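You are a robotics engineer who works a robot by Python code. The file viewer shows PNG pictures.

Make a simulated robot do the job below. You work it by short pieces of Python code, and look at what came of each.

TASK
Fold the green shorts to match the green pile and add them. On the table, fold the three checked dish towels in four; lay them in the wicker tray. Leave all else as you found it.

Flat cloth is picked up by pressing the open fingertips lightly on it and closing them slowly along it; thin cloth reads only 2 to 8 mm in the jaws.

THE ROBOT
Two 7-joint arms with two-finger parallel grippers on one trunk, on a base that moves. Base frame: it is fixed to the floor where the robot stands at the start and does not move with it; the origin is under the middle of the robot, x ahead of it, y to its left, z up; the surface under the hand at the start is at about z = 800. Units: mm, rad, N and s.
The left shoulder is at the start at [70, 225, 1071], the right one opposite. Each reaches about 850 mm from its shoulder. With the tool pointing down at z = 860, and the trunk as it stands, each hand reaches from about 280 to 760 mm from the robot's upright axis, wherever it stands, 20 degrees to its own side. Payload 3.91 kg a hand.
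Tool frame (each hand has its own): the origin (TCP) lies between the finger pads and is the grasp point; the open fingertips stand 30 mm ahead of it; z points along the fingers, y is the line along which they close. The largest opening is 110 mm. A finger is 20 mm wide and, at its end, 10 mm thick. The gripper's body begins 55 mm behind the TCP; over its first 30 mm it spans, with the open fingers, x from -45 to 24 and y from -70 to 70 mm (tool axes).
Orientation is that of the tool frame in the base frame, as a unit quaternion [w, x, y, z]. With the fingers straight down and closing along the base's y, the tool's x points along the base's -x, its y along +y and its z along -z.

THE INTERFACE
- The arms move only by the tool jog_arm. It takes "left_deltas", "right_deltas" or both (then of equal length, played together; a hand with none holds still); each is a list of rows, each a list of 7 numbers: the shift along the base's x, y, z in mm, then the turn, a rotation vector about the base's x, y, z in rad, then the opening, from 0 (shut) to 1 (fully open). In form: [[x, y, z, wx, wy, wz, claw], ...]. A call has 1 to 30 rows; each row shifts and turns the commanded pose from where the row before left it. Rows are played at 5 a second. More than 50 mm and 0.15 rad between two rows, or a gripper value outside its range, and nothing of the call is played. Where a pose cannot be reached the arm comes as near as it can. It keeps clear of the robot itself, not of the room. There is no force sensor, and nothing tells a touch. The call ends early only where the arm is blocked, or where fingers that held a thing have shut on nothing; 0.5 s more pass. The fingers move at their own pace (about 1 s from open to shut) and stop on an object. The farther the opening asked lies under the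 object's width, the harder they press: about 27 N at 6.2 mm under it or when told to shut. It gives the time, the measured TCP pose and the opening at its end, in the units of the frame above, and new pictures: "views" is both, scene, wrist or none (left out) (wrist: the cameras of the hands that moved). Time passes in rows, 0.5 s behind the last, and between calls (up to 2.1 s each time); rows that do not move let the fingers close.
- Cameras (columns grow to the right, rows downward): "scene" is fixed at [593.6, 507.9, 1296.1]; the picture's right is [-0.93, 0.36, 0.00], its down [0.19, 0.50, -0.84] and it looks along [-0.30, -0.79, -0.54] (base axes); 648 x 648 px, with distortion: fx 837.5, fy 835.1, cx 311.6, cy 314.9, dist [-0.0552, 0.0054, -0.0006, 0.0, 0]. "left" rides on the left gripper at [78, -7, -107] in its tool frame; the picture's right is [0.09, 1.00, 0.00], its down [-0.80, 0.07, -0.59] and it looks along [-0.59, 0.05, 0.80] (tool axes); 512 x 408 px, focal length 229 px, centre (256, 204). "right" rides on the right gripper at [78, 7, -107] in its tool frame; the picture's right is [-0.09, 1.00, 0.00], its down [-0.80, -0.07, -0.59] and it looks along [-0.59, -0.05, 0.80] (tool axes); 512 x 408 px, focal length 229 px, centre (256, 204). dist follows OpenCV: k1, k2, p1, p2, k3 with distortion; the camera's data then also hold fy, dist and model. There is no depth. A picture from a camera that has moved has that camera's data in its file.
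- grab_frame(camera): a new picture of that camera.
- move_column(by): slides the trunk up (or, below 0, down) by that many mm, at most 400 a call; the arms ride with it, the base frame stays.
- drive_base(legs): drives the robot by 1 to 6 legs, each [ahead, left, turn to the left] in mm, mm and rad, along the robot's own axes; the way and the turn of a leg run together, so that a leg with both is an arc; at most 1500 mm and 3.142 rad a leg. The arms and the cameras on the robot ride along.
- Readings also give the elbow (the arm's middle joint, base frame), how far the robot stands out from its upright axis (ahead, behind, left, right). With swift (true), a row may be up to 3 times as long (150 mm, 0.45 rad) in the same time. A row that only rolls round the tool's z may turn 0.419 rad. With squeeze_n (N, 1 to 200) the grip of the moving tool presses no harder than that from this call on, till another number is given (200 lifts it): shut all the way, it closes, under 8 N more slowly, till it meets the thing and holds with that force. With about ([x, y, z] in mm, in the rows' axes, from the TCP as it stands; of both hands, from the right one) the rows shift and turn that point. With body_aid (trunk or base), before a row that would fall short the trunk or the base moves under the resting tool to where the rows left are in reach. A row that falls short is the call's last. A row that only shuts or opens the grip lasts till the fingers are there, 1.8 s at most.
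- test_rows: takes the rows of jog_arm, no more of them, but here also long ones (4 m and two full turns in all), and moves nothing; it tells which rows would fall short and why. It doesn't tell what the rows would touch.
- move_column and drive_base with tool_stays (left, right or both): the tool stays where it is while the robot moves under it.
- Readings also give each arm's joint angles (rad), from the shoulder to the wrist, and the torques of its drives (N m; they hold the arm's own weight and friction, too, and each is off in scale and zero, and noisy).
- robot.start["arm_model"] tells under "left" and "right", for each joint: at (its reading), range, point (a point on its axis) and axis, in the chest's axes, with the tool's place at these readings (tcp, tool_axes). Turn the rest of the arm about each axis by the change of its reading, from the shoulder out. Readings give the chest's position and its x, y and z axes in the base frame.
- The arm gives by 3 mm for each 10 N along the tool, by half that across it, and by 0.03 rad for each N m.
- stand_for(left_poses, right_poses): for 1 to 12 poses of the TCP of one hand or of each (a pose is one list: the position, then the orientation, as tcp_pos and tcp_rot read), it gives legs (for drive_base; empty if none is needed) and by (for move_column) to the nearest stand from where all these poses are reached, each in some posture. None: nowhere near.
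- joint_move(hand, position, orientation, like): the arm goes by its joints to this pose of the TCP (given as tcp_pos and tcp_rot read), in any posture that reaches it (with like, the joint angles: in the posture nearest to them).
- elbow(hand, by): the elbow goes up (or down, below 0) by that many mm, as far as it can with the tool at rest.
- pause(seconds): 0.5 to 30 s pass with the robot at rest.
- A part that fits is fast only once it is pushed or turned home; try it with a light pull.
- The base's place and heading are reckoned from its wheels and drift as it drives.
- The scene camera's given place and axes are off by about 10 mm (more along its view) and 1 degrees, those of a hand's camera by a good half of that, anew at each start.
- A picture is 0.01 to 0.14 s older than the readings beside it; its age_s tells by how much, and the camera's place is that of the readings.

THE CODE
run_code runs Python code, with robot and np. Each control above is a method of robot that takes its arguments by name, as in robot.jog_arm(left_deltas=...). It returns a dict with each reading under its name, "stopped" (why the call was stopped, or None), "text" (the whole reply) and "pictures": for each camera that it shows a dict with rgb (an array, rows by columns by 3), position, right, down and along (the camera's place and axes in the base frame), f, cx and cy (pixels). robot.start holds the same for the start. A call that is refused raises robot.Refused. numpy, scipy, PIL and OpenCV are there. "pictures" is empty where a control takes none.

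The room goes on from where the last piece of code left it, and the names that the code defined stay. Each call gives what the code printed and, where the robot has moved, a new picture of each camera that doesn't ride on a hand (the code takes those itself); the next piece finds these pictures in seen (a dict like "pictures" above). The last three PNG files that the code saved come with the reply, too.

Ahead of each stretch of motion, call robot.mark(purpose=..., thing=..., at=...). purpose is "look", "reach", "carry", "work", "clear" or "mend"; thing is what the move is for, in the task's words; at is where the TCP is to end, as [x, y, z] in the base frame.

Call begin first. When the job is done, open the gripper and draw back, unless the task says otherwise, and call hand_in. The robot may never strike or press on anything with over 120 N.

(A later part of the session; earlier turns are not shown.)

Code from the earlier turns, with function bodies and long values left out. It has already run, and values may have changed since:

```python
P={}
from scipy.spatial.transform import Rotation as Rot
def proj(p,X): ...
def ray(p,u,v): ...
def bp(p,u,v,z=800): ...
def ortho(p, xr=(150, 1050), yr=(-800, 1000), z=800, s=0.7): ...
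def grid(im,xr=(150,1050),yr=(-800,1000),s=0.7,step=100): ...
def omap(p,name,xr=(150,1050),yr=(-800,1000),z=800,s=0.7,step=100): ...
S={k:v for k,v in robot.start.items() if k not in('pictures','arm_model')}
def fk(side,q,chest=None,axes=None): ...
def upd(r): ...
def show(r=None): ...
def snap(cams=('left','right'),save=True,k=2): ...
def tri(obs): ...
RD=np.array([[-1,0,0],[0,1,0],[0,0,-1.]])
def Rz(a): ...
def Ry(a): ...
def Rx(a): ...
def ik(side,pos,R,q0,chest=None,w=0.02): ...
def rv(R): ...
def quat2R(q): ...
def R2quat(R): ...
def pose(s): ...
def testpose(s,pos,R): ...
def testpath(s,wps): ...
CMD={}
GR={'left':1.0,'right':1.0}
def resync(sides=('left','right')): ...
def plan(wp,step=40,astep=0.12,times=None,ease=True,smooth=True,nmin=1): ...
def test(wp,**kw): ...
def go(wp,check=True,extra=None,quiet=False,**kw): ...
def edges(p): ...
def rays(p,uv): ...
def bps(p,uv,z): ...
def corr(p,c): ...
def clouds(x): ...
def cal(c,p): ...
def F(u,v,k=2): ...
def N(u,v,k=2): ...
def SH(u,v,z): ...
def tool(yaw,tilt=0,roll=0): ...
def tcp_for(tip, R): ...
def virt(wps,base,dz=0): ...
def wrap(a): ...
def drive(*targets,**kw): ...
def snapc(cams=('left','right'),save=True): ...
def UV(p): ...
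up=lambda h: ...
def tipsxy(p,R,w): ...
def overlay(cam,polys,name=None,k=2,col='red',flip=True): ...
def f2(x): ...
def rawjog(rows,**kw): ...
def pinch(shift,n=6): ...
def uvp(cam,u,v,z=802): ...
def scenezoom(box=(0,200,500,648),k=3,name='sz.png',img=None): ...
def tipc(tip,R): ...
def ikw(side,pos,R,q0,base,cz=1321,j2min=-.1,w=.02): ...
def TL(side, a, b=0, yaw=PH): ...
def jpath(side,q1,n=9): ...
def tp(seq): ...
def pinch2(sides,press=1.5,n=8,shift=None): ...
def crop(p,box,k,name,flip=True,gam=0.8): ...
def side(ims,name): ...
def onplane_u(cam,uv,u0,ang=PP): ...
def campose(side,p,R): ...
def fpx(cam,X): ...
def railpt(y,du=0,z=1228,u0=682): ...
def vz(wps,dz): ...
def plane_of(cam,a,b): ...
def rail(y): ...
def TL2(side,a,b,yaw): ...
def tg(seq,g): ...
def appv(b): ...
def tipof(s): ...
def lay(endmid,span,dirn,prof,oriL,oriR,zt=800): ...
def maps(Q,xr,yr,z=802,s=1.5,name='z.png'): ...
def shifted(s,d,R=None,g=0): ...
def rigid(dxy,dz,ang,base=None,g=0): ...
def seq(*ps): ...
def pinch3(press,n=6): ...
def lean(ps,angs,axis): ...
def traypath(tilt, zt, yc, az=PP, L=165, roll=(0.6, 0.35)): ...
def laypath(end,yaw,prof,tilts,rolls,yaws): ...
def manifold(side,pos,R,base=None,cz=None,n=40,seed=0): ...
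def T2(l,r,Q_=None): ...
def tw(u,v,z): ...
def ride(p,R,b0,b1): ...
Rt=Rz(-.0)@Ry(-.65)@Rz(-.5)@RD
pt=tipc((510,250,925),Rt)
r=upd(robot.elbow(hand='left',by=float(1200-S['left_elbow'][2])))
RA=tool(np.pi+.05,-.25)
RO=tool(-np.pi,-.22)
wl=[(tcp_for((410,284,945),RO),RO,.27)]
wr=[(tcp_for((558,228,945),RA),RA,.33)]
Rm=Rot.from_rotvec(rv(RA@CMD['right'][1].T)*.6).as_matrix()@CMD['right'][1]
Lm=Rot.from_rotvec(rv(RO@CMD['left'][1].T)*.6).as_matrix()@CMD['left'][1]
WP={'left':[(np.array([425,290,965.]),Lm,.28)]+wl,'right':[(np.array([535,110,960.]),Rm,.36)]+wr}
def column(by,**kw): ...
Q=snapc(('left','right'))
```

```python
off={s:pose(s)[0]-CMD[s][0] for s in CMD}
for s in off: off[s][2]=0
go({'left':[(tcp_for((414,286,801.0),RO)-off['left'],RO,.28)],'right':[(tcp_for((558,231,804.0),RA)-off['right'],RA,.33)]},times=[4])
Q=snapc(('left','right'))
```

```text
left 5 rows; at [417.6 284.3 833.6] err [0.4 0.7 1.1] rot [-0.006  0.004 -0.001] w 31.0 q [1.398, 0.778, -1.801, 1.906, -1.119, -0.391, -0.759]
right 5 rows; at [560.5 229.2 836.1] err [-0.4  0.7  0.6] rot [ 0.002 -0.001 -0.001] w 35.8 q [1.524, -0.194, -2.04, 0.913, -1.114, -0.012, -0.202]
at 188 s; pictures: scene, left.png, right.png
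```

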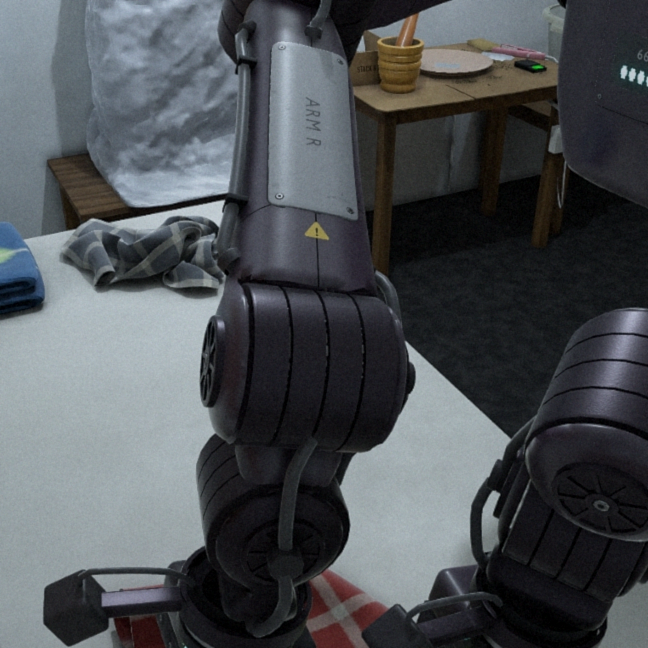

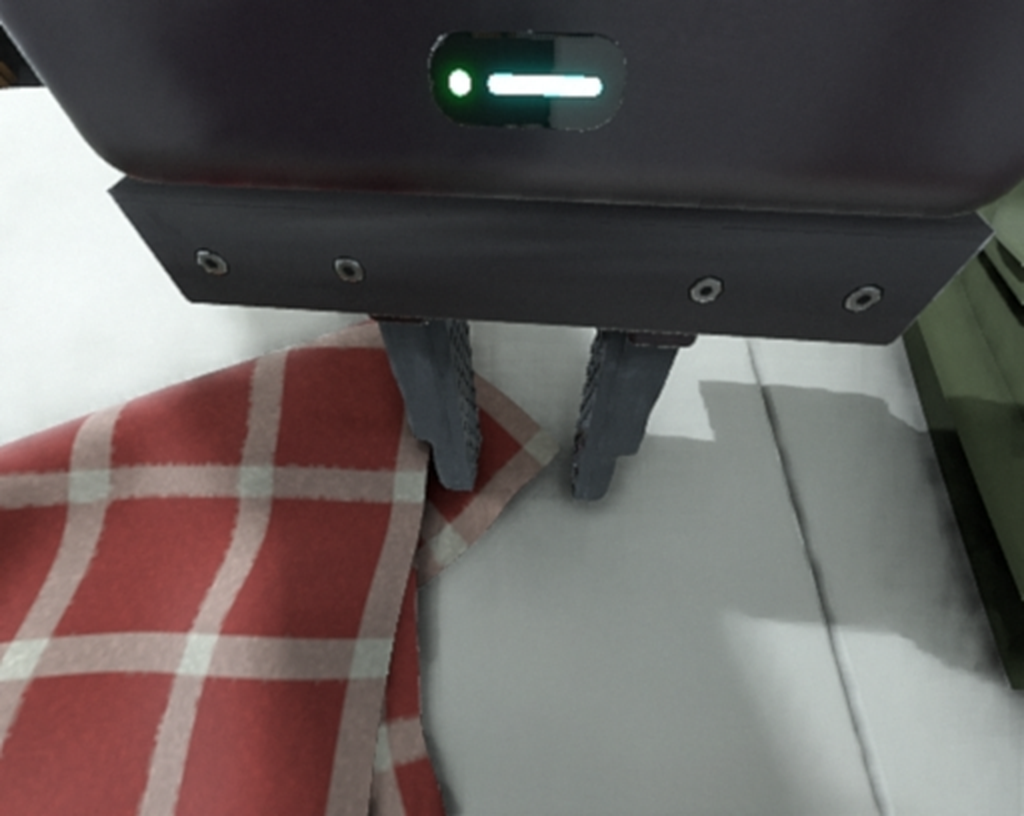

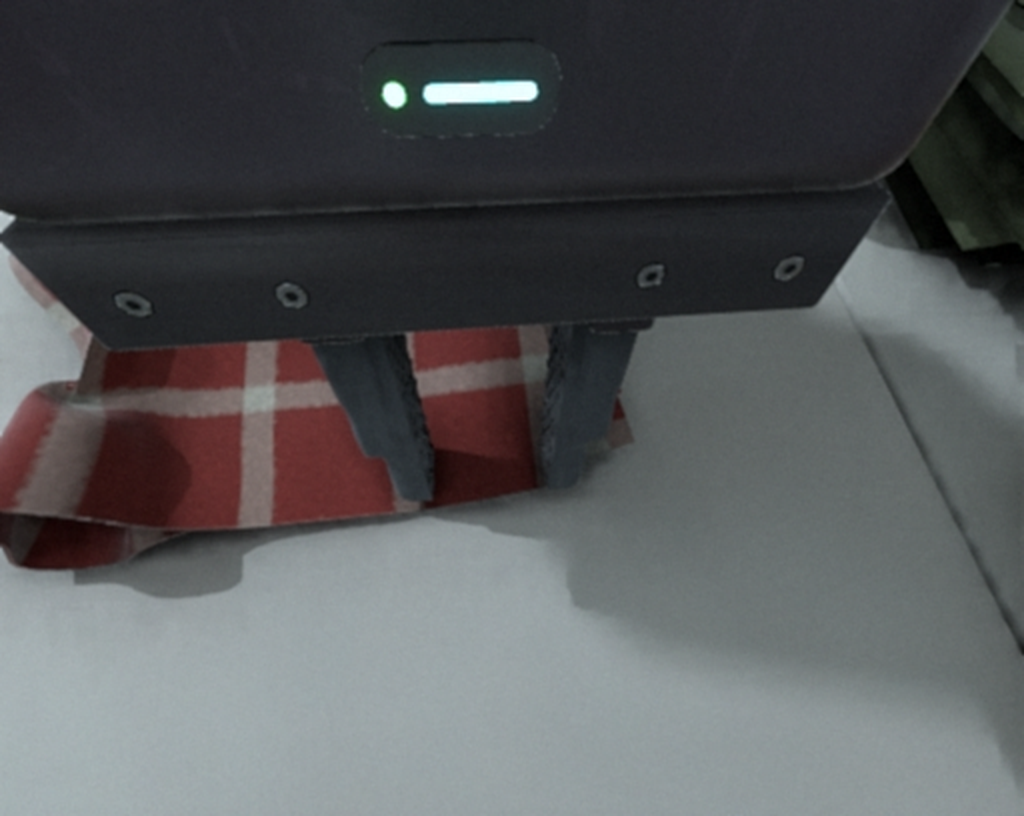

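```python
n=7
rows={}
for s,pr_,sh in (('left',2.6,[0,-8,0]),('right',2.0,[0,0,0])):
    gs=[GR[s]]+np.linspace(GR[s],0,n+1)[1:].tolist()+[0]
    rows[s]=[list(np.array(sh)/n*(i>1)-up(pr_)*(i==0))+[0,0,0,gs[i]] for i in range(n+2)]
rawjog(rows)
Q=snapc(('left','right'))
```

```text
left at [418.4 277.8 833. ] err [1.2 2.2 3.1] w 2.5 stopped None
right at [560.4 228.9 835.2] err [-0.5  0.4  1.7] w 7.0 stopped None
at 190 s; pictures: scene, left.png, right.png
```

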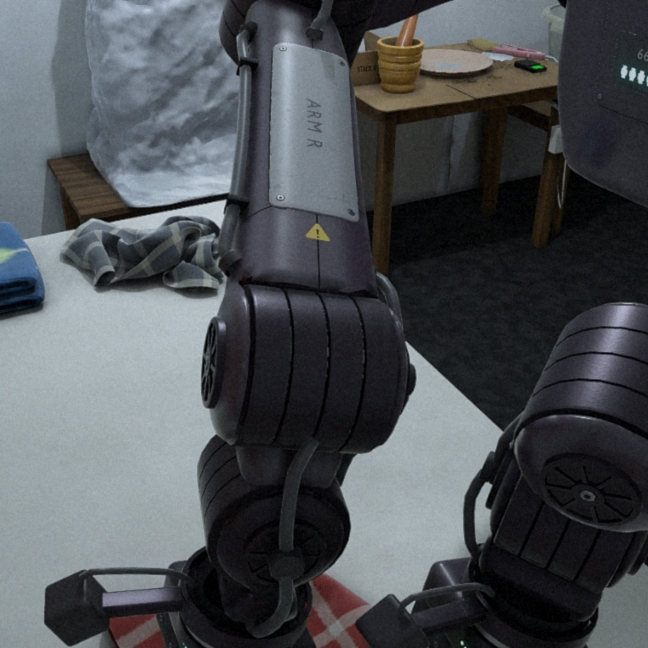

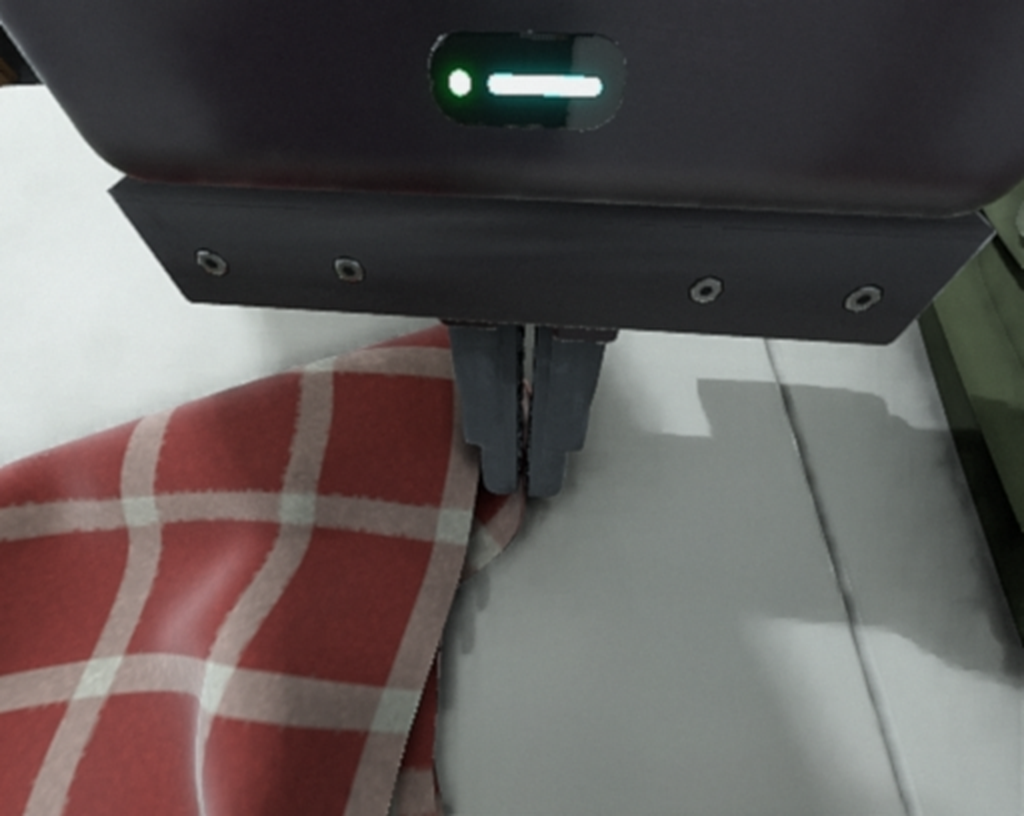

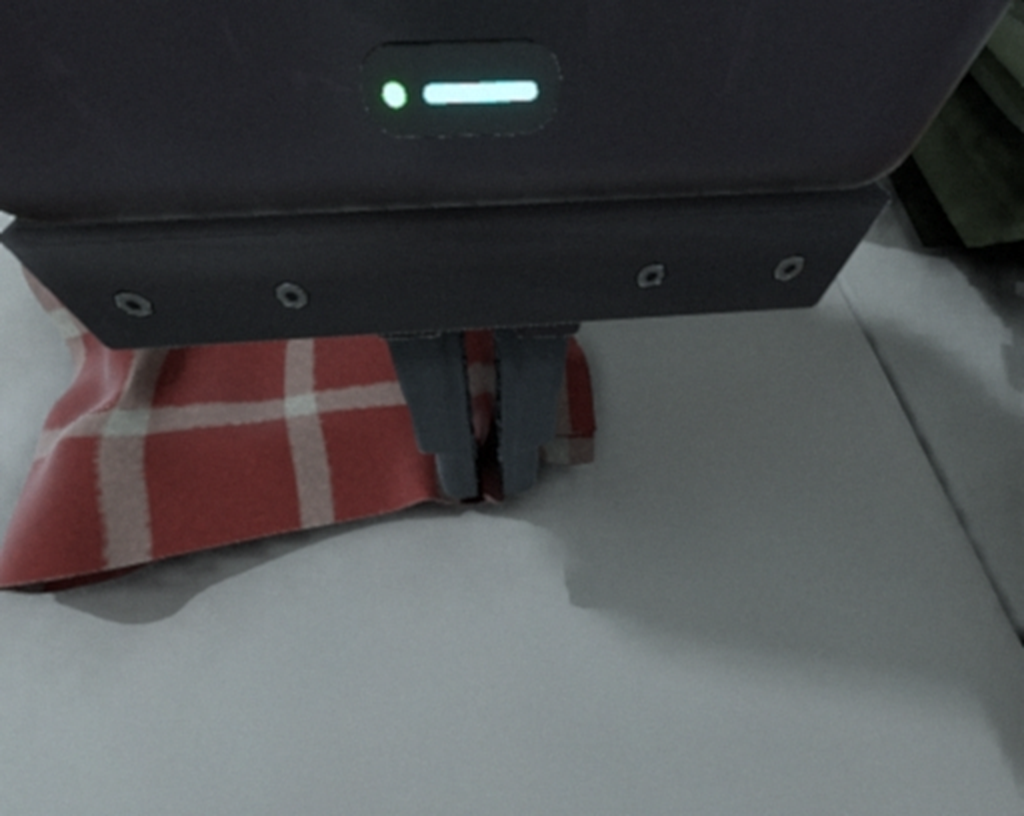

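```python
pl,Rl=CMD['left']; pr,Rr=CMD['right']
go({'left':[(pl+np.array([0,8,45]),Rl,0)],'right':[(pr+np.array([0,-18,62]),Rr,0)]},times=[4])
Q=snapc(('left','right'))
```

```text
left 5 rows; at [417.9 285.1 875.7] err [0.7 1.5 0.8] rot [-0.008  0.002 -0.003] w 2.5 q [1.466, 0.806, -1.74, 1.974, -1.223, -0.332, -0.7]
right 5 rows; at [559.8 211.6 896.1] err [-1.1  1.1  0.6] rot [-0.002 -0.003  0.   ] w 3.8 q [1.648, -0.082, -1.955, 1.107, -1.211, -0.014, -0.157]
at 192 s; pictures: scene, left.png, right.png
```

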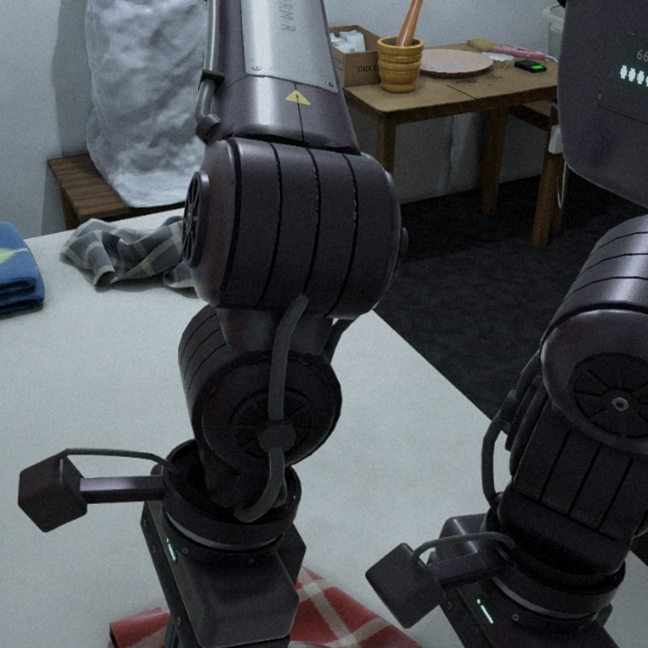

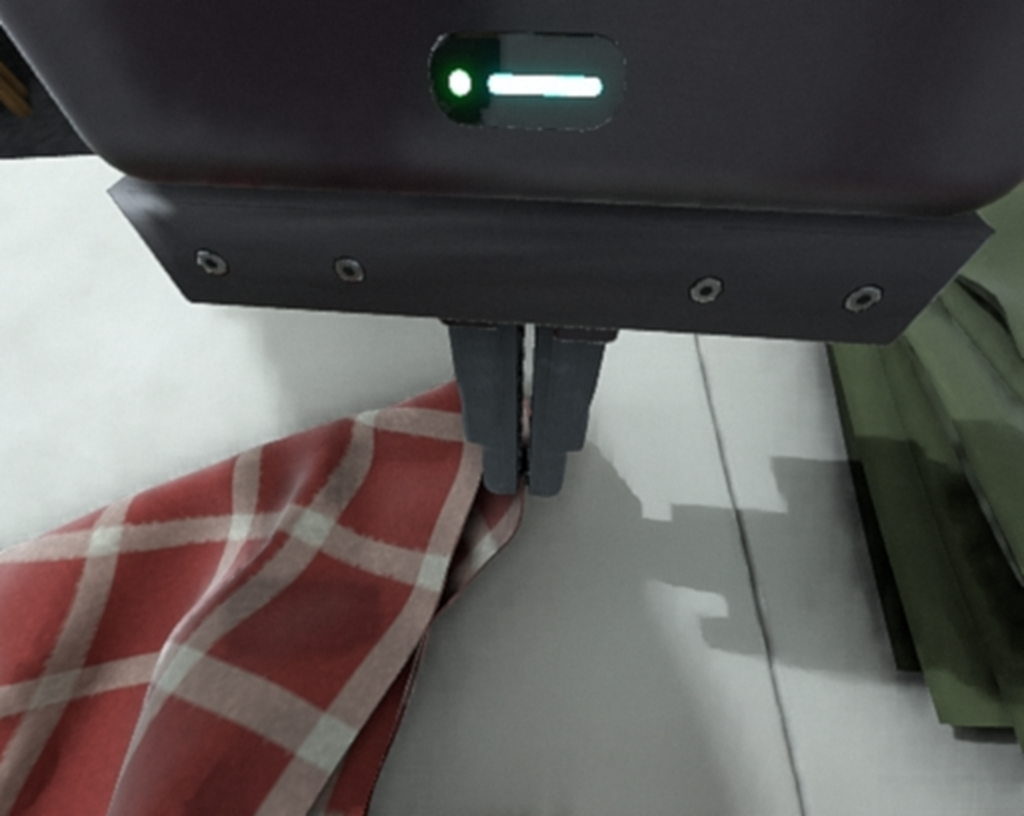

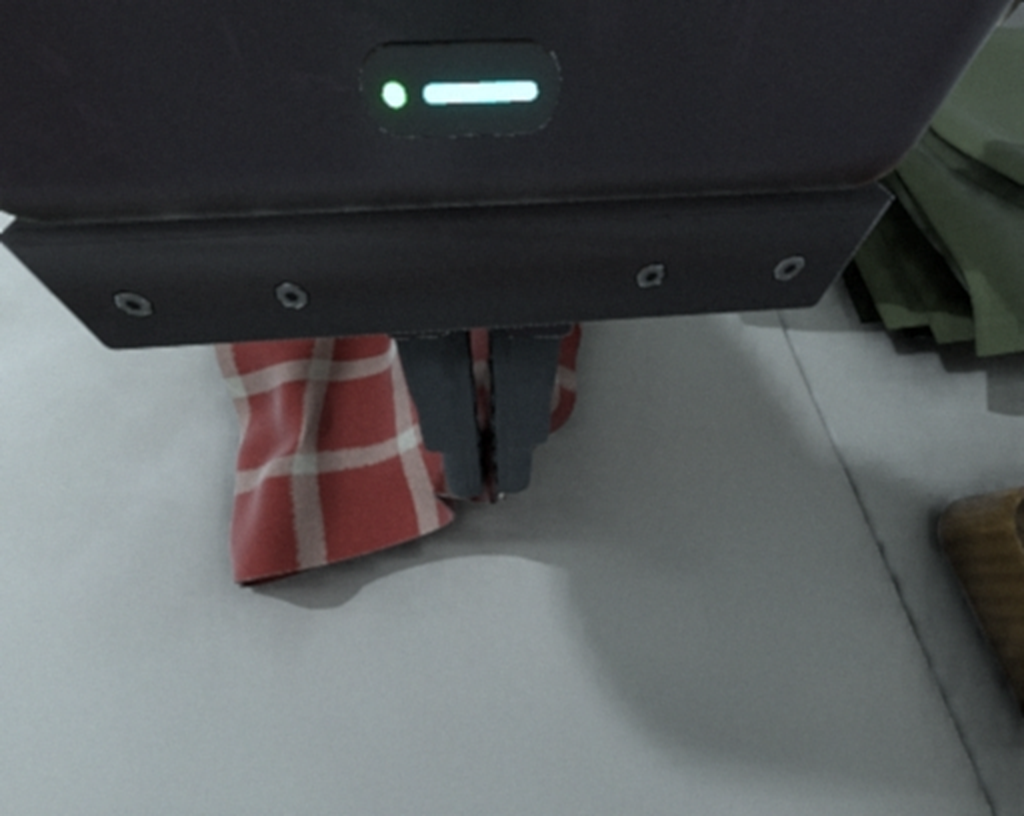

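```python
YW=.3; uu=Rz(YW)@np.array([1.,0,0]); vv=Rz(YW)@np.array([0,1.,0])
C0=np.array([545,180,0.])
def hands(c,z,span,b,aL=-.15,aR=.1,dzr=-28,yaw=None,dur=0):
    yaw=YW if yaw is None else yaw; v=Rz(yaw)@np.array([0,1.,0]); u=Rz(yaw)@np.array([1.,0,0])
    RL=TL2('left',aL,b,yaw); RR=TL2('right',aR,b,yaw); c=np.array([c[0],c[1],z])
    return {'left':(tipc(c+v*span/2,RL),RL,0),'right':(tipc(c-v*span/2+up(dzr)+u*dur,RR),RR,0)}
H1=hands(C0,1240,255,1.0)
def mid(s,tgt,f,tip,dz=0):
    R0=CMD[s][1]; R=Rot.from_rotvec(rv(tgt[s][1]@R0.T)*f).as_matrix()@R0; return (tipc(tip,R),R,0)
WP={'left':[mid('left',H1,.5,(460,300,1080)),H1['left']],'right':[mid('right',H1,.5,(570,110,1075)),H1['right']]}
print(test({s:vz(w,100) for s,w in WP.items()}))
for s in WP:
    q=np.array(S[s+'_joint angles'])
    for p,R,g in WP[s]:
        q,e1,e2,pts=ikw(s,p,R,q,S['robot x, y, heading'],1322,j2min=-.2); print(s,q.round(2),round(e1,1),pts[3].round())
```

```text
17 rows: every row is in reach
left [ 1.52  1.16 -1.53  2.25 -1.02 -0.37 -0.01] 0.0 [ 100.  558. 1317.]
left [ 1.77  0.96 -1.38  2.29 -1.37 -0.61  1.21] 0.0 [ 153.  538. 1364.]
right [ 1.74  0.63 -1.77  1.93 -1.07 -0.4   0.46] 0.0 [ 423. -265. 1363.]
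right [ 1.87  0.88 -1.61  2.23 -1.18 -0.66  1.15] 0.0 [ 386. -334. 1383.]
at 192 s; pictures: scene
```

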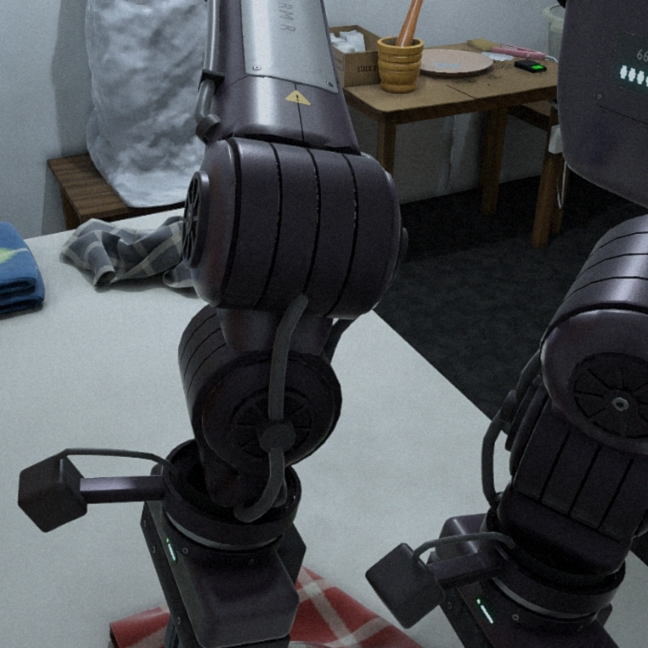

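```python
YW=.25; C0=np.array([555,135,0.])
H1=hands(C0,1240,255,.95,aL=0,aR=.05)
WP={'left':[mid('left',H1,.45,(485,255,1075)),H1['left']],'right':[mid('right',H1,.5,(585,65,1070)),H1['right']]}
t=test({s:vz(w,100) for s,w in WP.items()}); print(t)
ys=[]
for s in WP:
    q=np.array(S[s+'_joint angles'])
    for p,R,g in WP[s]:
        q,e1,e2,pts=ikw(s,p,R,q,S['robot x, y, heading'],1322,j2min=-.2); print(s,q.round(2),round(e1,1),pts[3].round()); ys.append(pts[3][1])
if max(ys)<535 and 'every row' in t:
    robot.mark(purpose='mend',thing='red checked dish towel',at=[float(x) for x in H1['left'][0]])
    column(100)
    go(WP)
    print(S['left_elbow'])
    Q=snapc(('left','right','scene'))
```

```text
17 rows: every row is in reach
left [ 1.54  0.87 -1.52  2.13 -1.2  -0.44  0.11] 0.0 [ 180.  527. 1318.]
left [ 2.07  0.61 -1.68  2.15 -1.47 -0.5   1.53] 0.0 [ 212.  473. 1444.]
right [ 1.76  0.73 -1.81  1.95 -1.08 -0.39  0.42] 0.0 [ 412. -293. 1364.]
right [ 1.94  0.94 -1.65  2.26 -1.28 -0.59  1.22] 0.0 [ 370. -351. 1392.]
chest [24.1, 31.9, 1322.0] stopped None [('left', array([1.3, 1.9, 0.1])), ('right', array([-0.5,  1.3, -0.2]))]
left 17 rows; at [ 500.   253.4 1258. ] err [0.2 0.9 0.5] rot [ 0.002 -0.004 -0.002] w 2.2 q [2.128, 0.621, -1.717, 2.173, -1.442, -0.483, 1.545]
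right 17 rows; at [ 562.2    5.5 1229.9] err [-1.1  1.5  0.5] rot [-0.008 -0.003 -0.004] w 3.8 q [1.95, 0.922, -1.632, 2.272, -1.328, -0.586, 1.267]
[204.0, 471.0, 1454.0]
at 199 s; pictures: scene, left.png, right.png, scene.png
```

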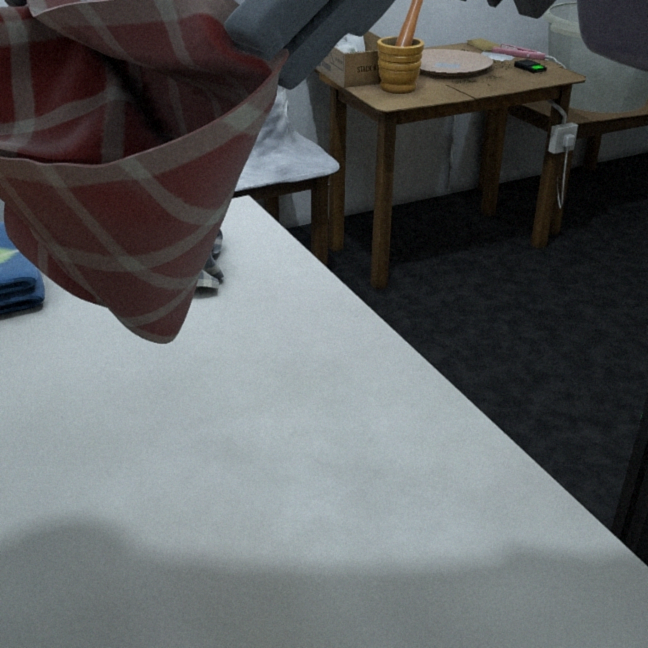

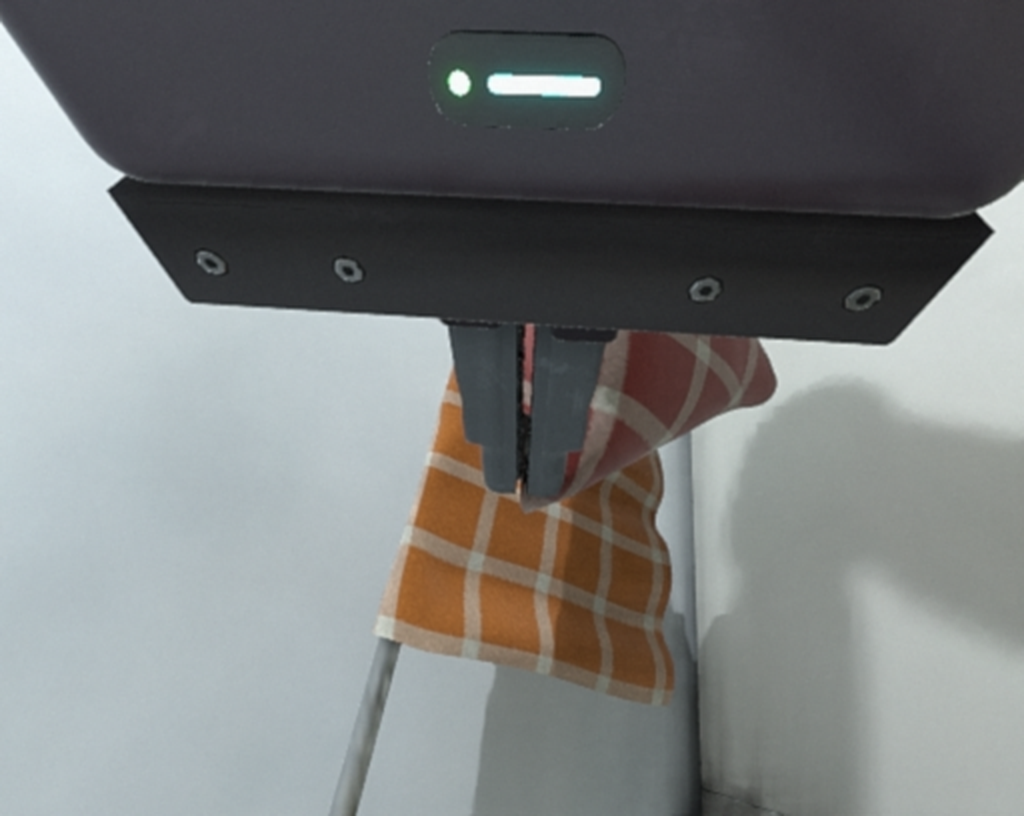

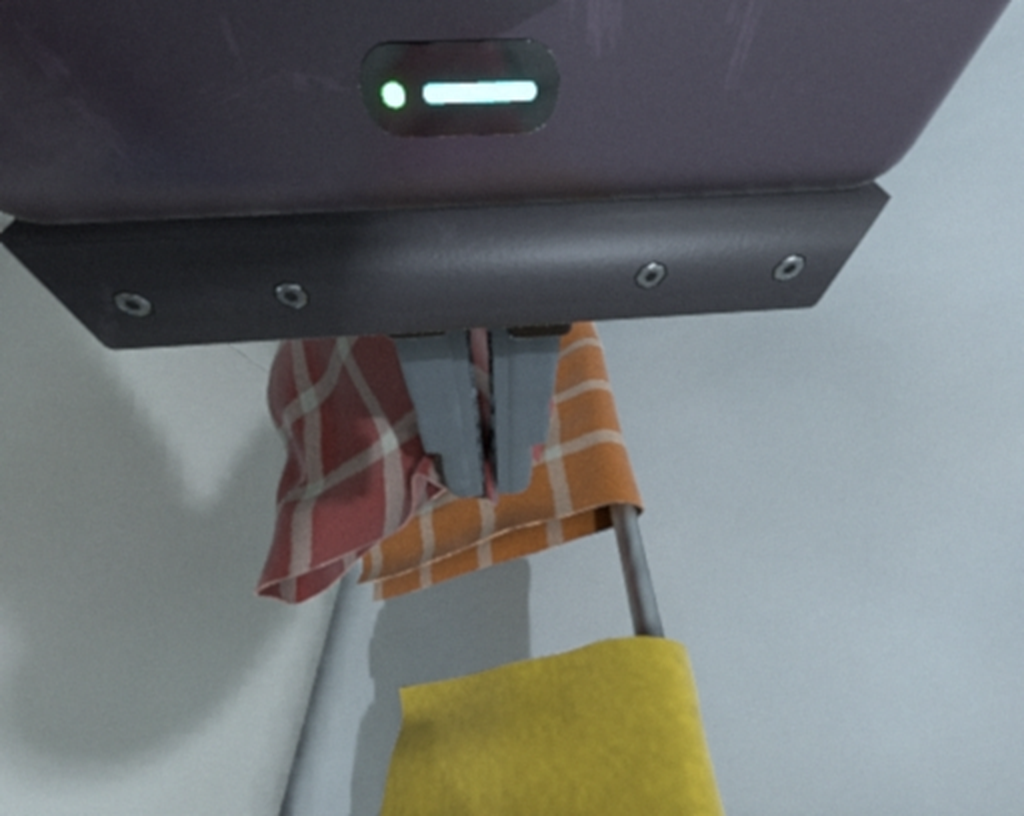

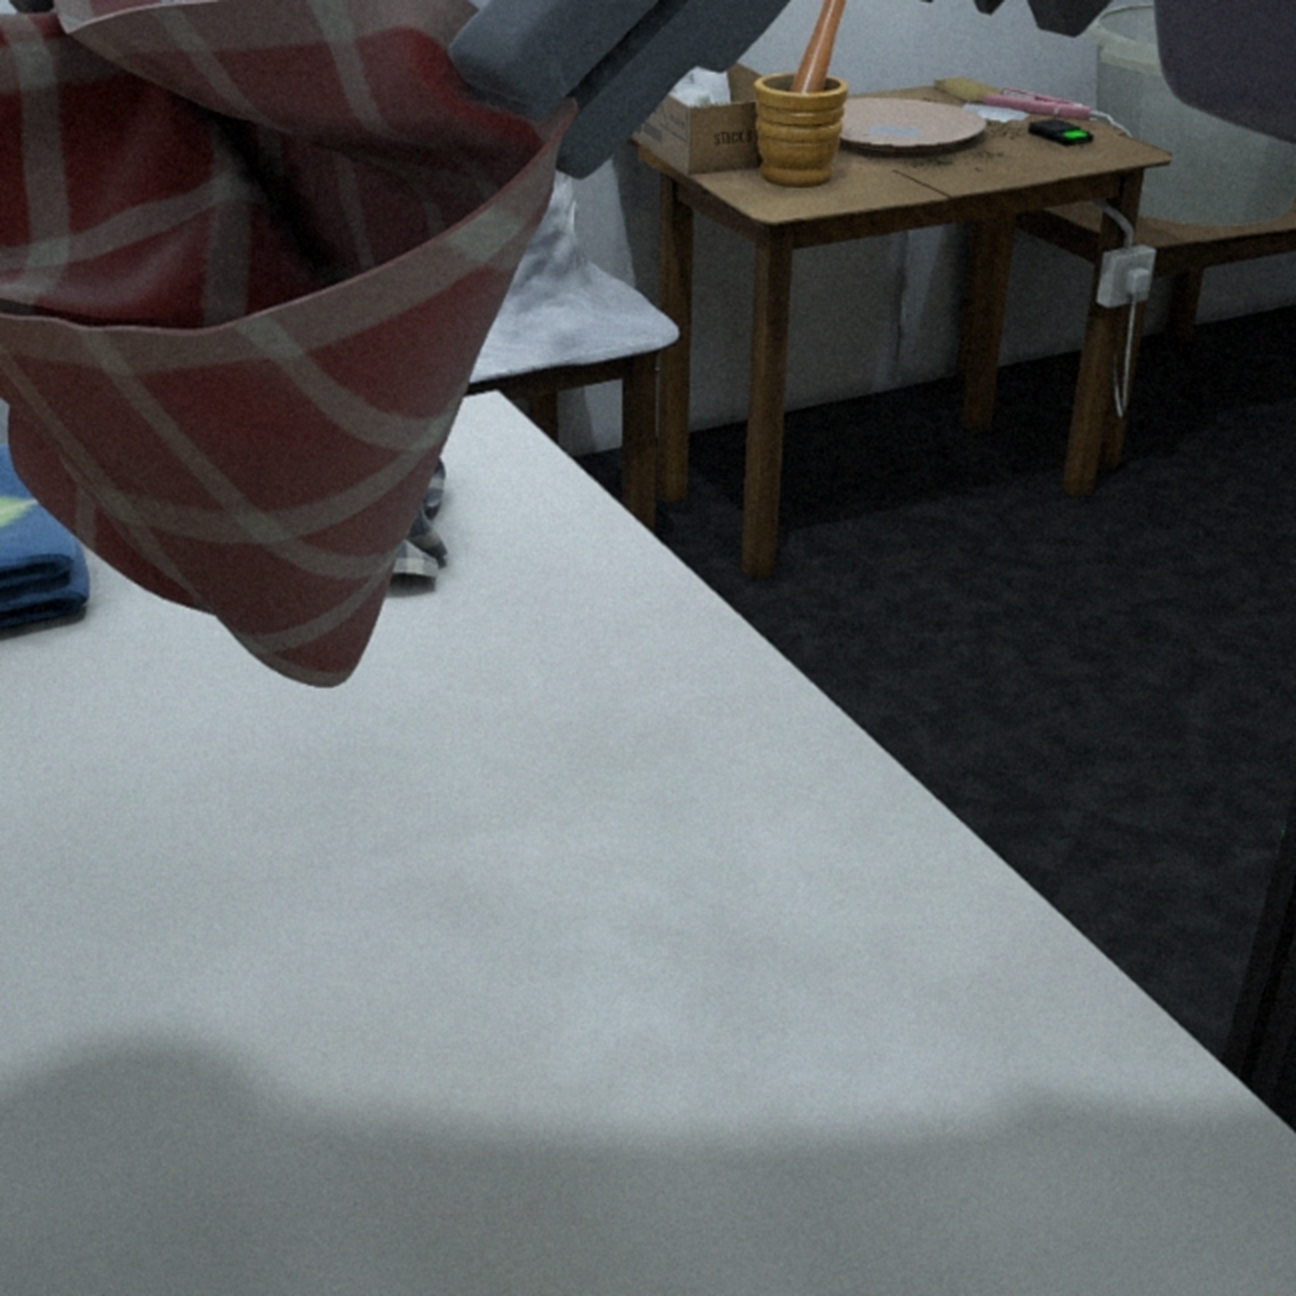

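```python
uu=Rz(YW)@np.array([1.,0,0]); vv=Rz(YW)@np.array([0,1.,0])
def shake(ds,spread=0):
    rows={}
    for s,sg in (('left',1),('right',-1)):
        rows[s]=[list(np.array(d,float)+(sg*vv*spread/2 if i==0 else 0))+[0,0,0,0] for i,d in enumerate(ds)]
    return rows
ds=[0*uu,0*uu,-75*uu+up(25),-10*uu+up(-10),45*uu+up(-35),0*uu]
rows=shake(ds,11)
print(robot.test_rows(left_deltas=[[float(x) for x in r] for r in rows['left']],right_deltas=[[float(x) for x in r] for r in rows['right']])['text'])
```

```text
right hand would fall short: row 4 (row 4: joint 4, 5 at its end (1 is at the shoulder); short by 16.0 mm and 0.0 rad; another posture of the arm reaches the last pose; with body_aid the robot looks for a place from which the rows are in reach)
at 199 s; pictures: scene
```

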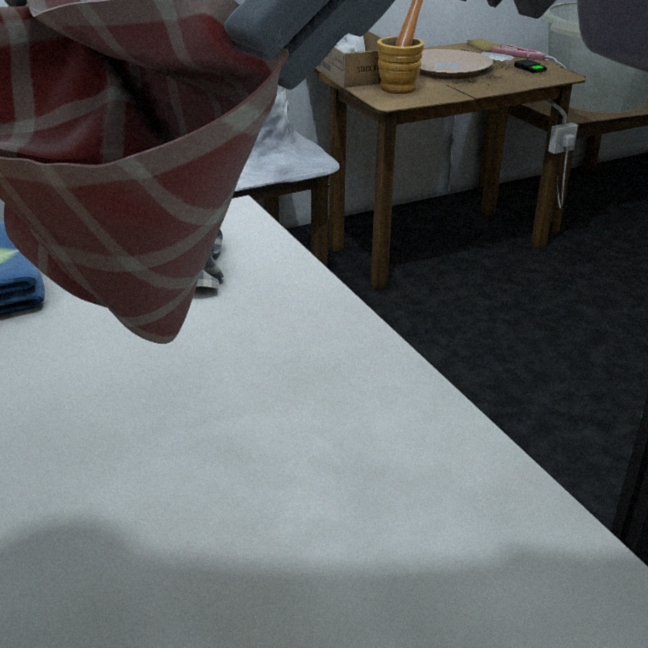

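```python
ds=[0*uu,0*uu,up(-70),-10*uu+up(-70),-45*uu+up(60),5*uu+up(55),25*uu+up(10),0*uu]
rows=shake(ds,11)
t=robot.test_rows(left_deltas=[[float(x) for x in r] for r in rows['left']],right_deltas=[[float(x) for x in r] for r in rows['right']])['text']; print(t)
if 'every row' in t:
    rawjog(rows,swift=True)
    Q=snapc(('left','right','scene')); print(S['left_elbow'])
```

```text
every row is in reach
left at [ 476.4  253.2 1242.2] err [ 2.2  1.6 -0.3] w 2.2 stopped None
right at [ 541.9   -6.1 1214.1] err [ 1.5  1.4 -0.3] w 3.5 stopped None
[170.0, 441.0, 1522.0]
at 203 s; pictures: scene, left.png, right.png, scene.png
```

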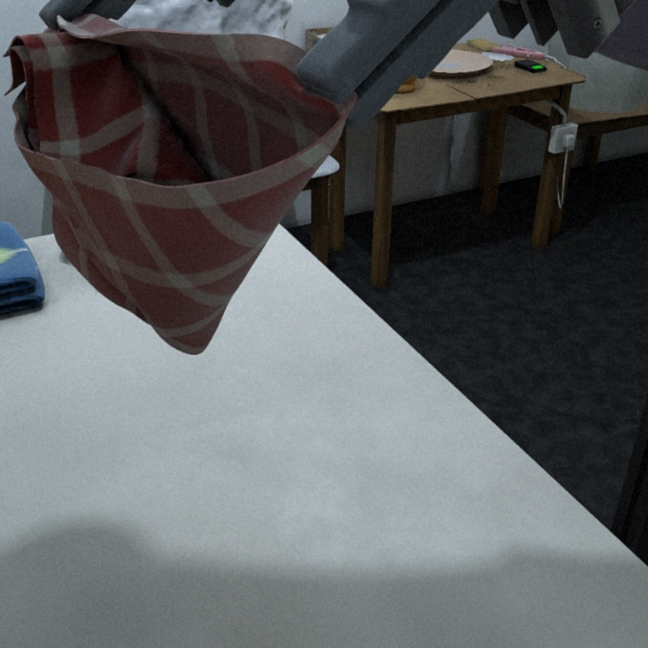

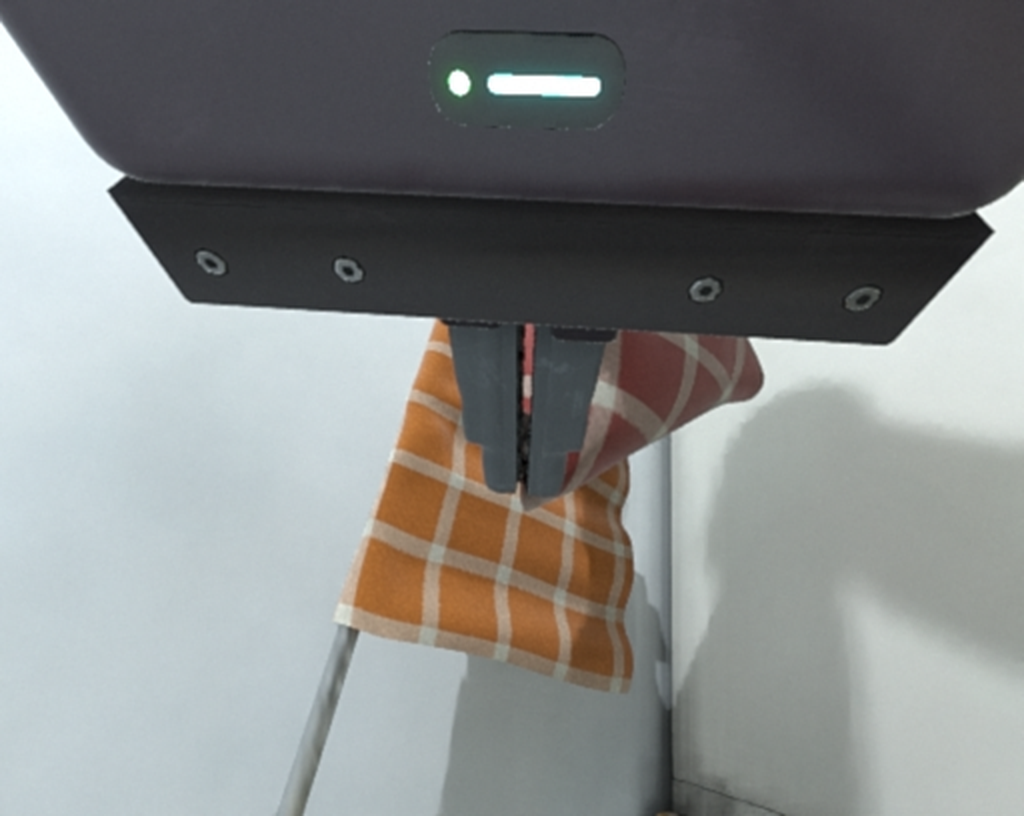

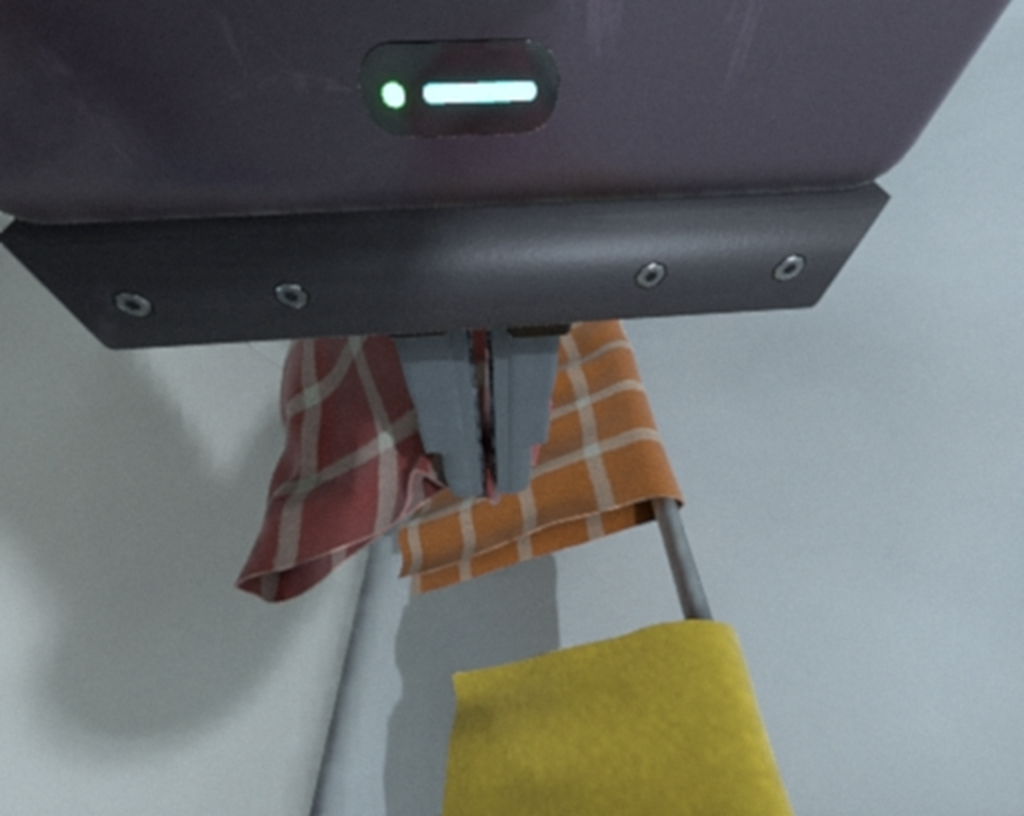

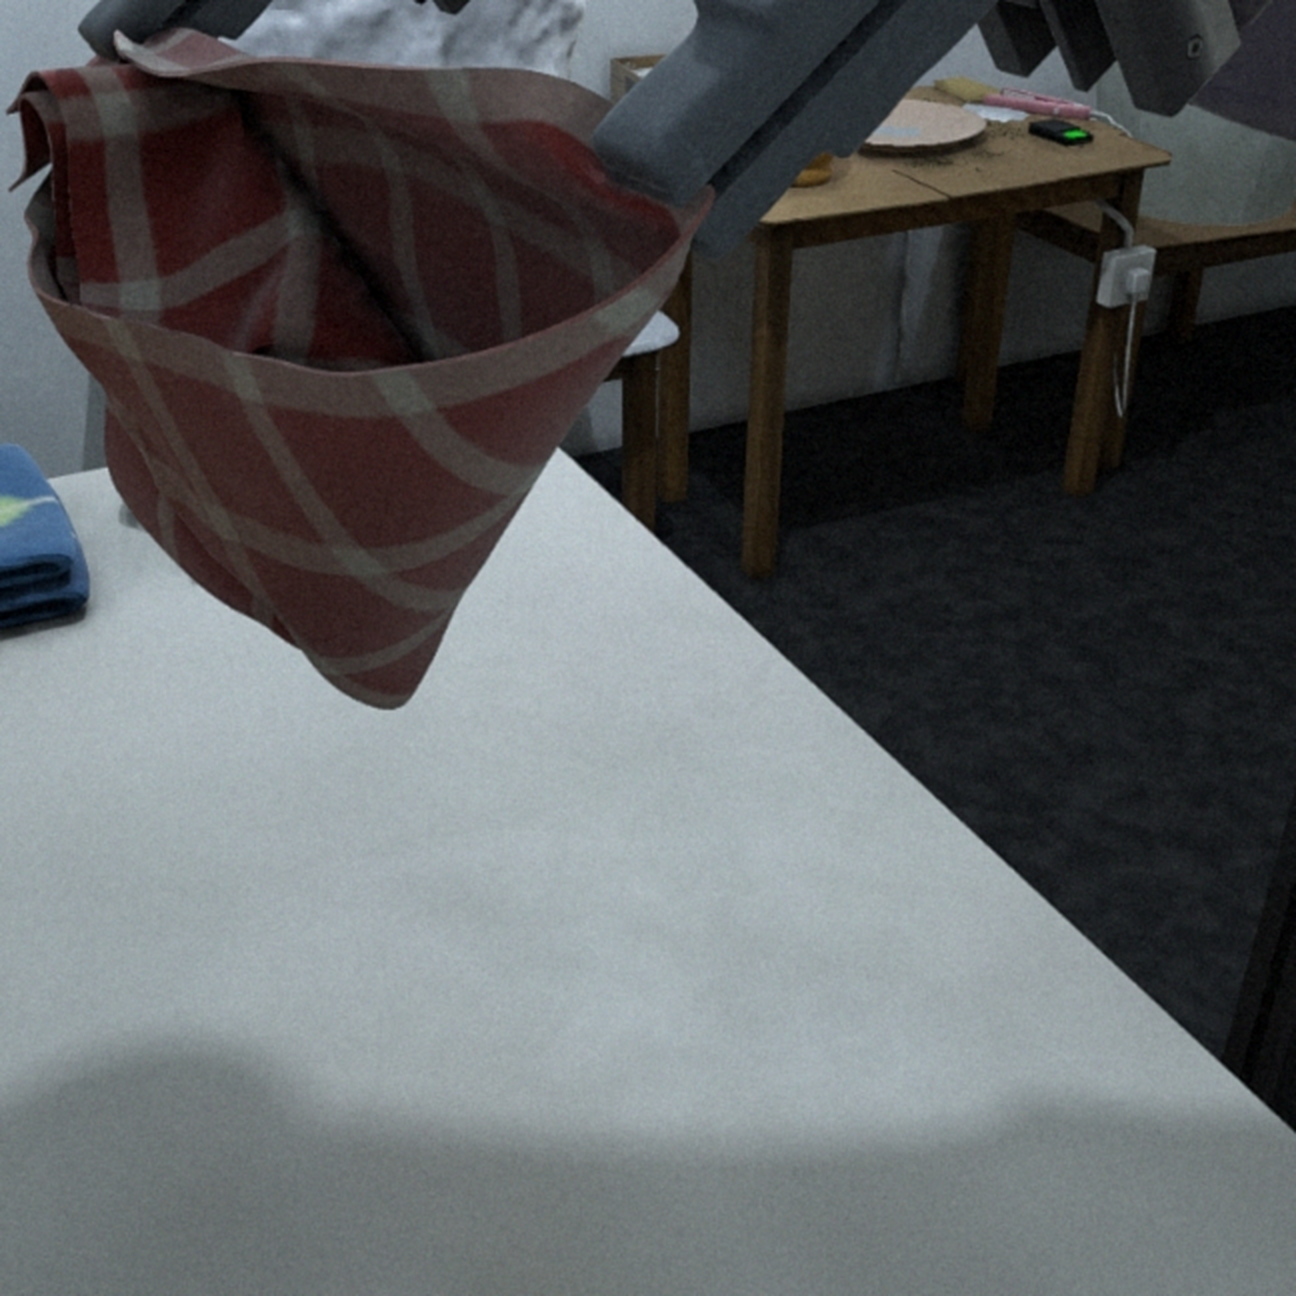

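```python
scenezoom((0,0,200,170),7,'a.png',P['scene'])
crop(P['right'],(220,320,600,620),4,'b.png')
print(proj(Q['scene'],tipof('right')),proj(Q['scene'],tipof('left')))
```

```text
(array([62.613, 27.483]), np.float64(469.4215903632951)) (array([345.541,  92.62 ]), np.float64(269.2672311623806))
at 203 s; pictures: a.png, b.png
```

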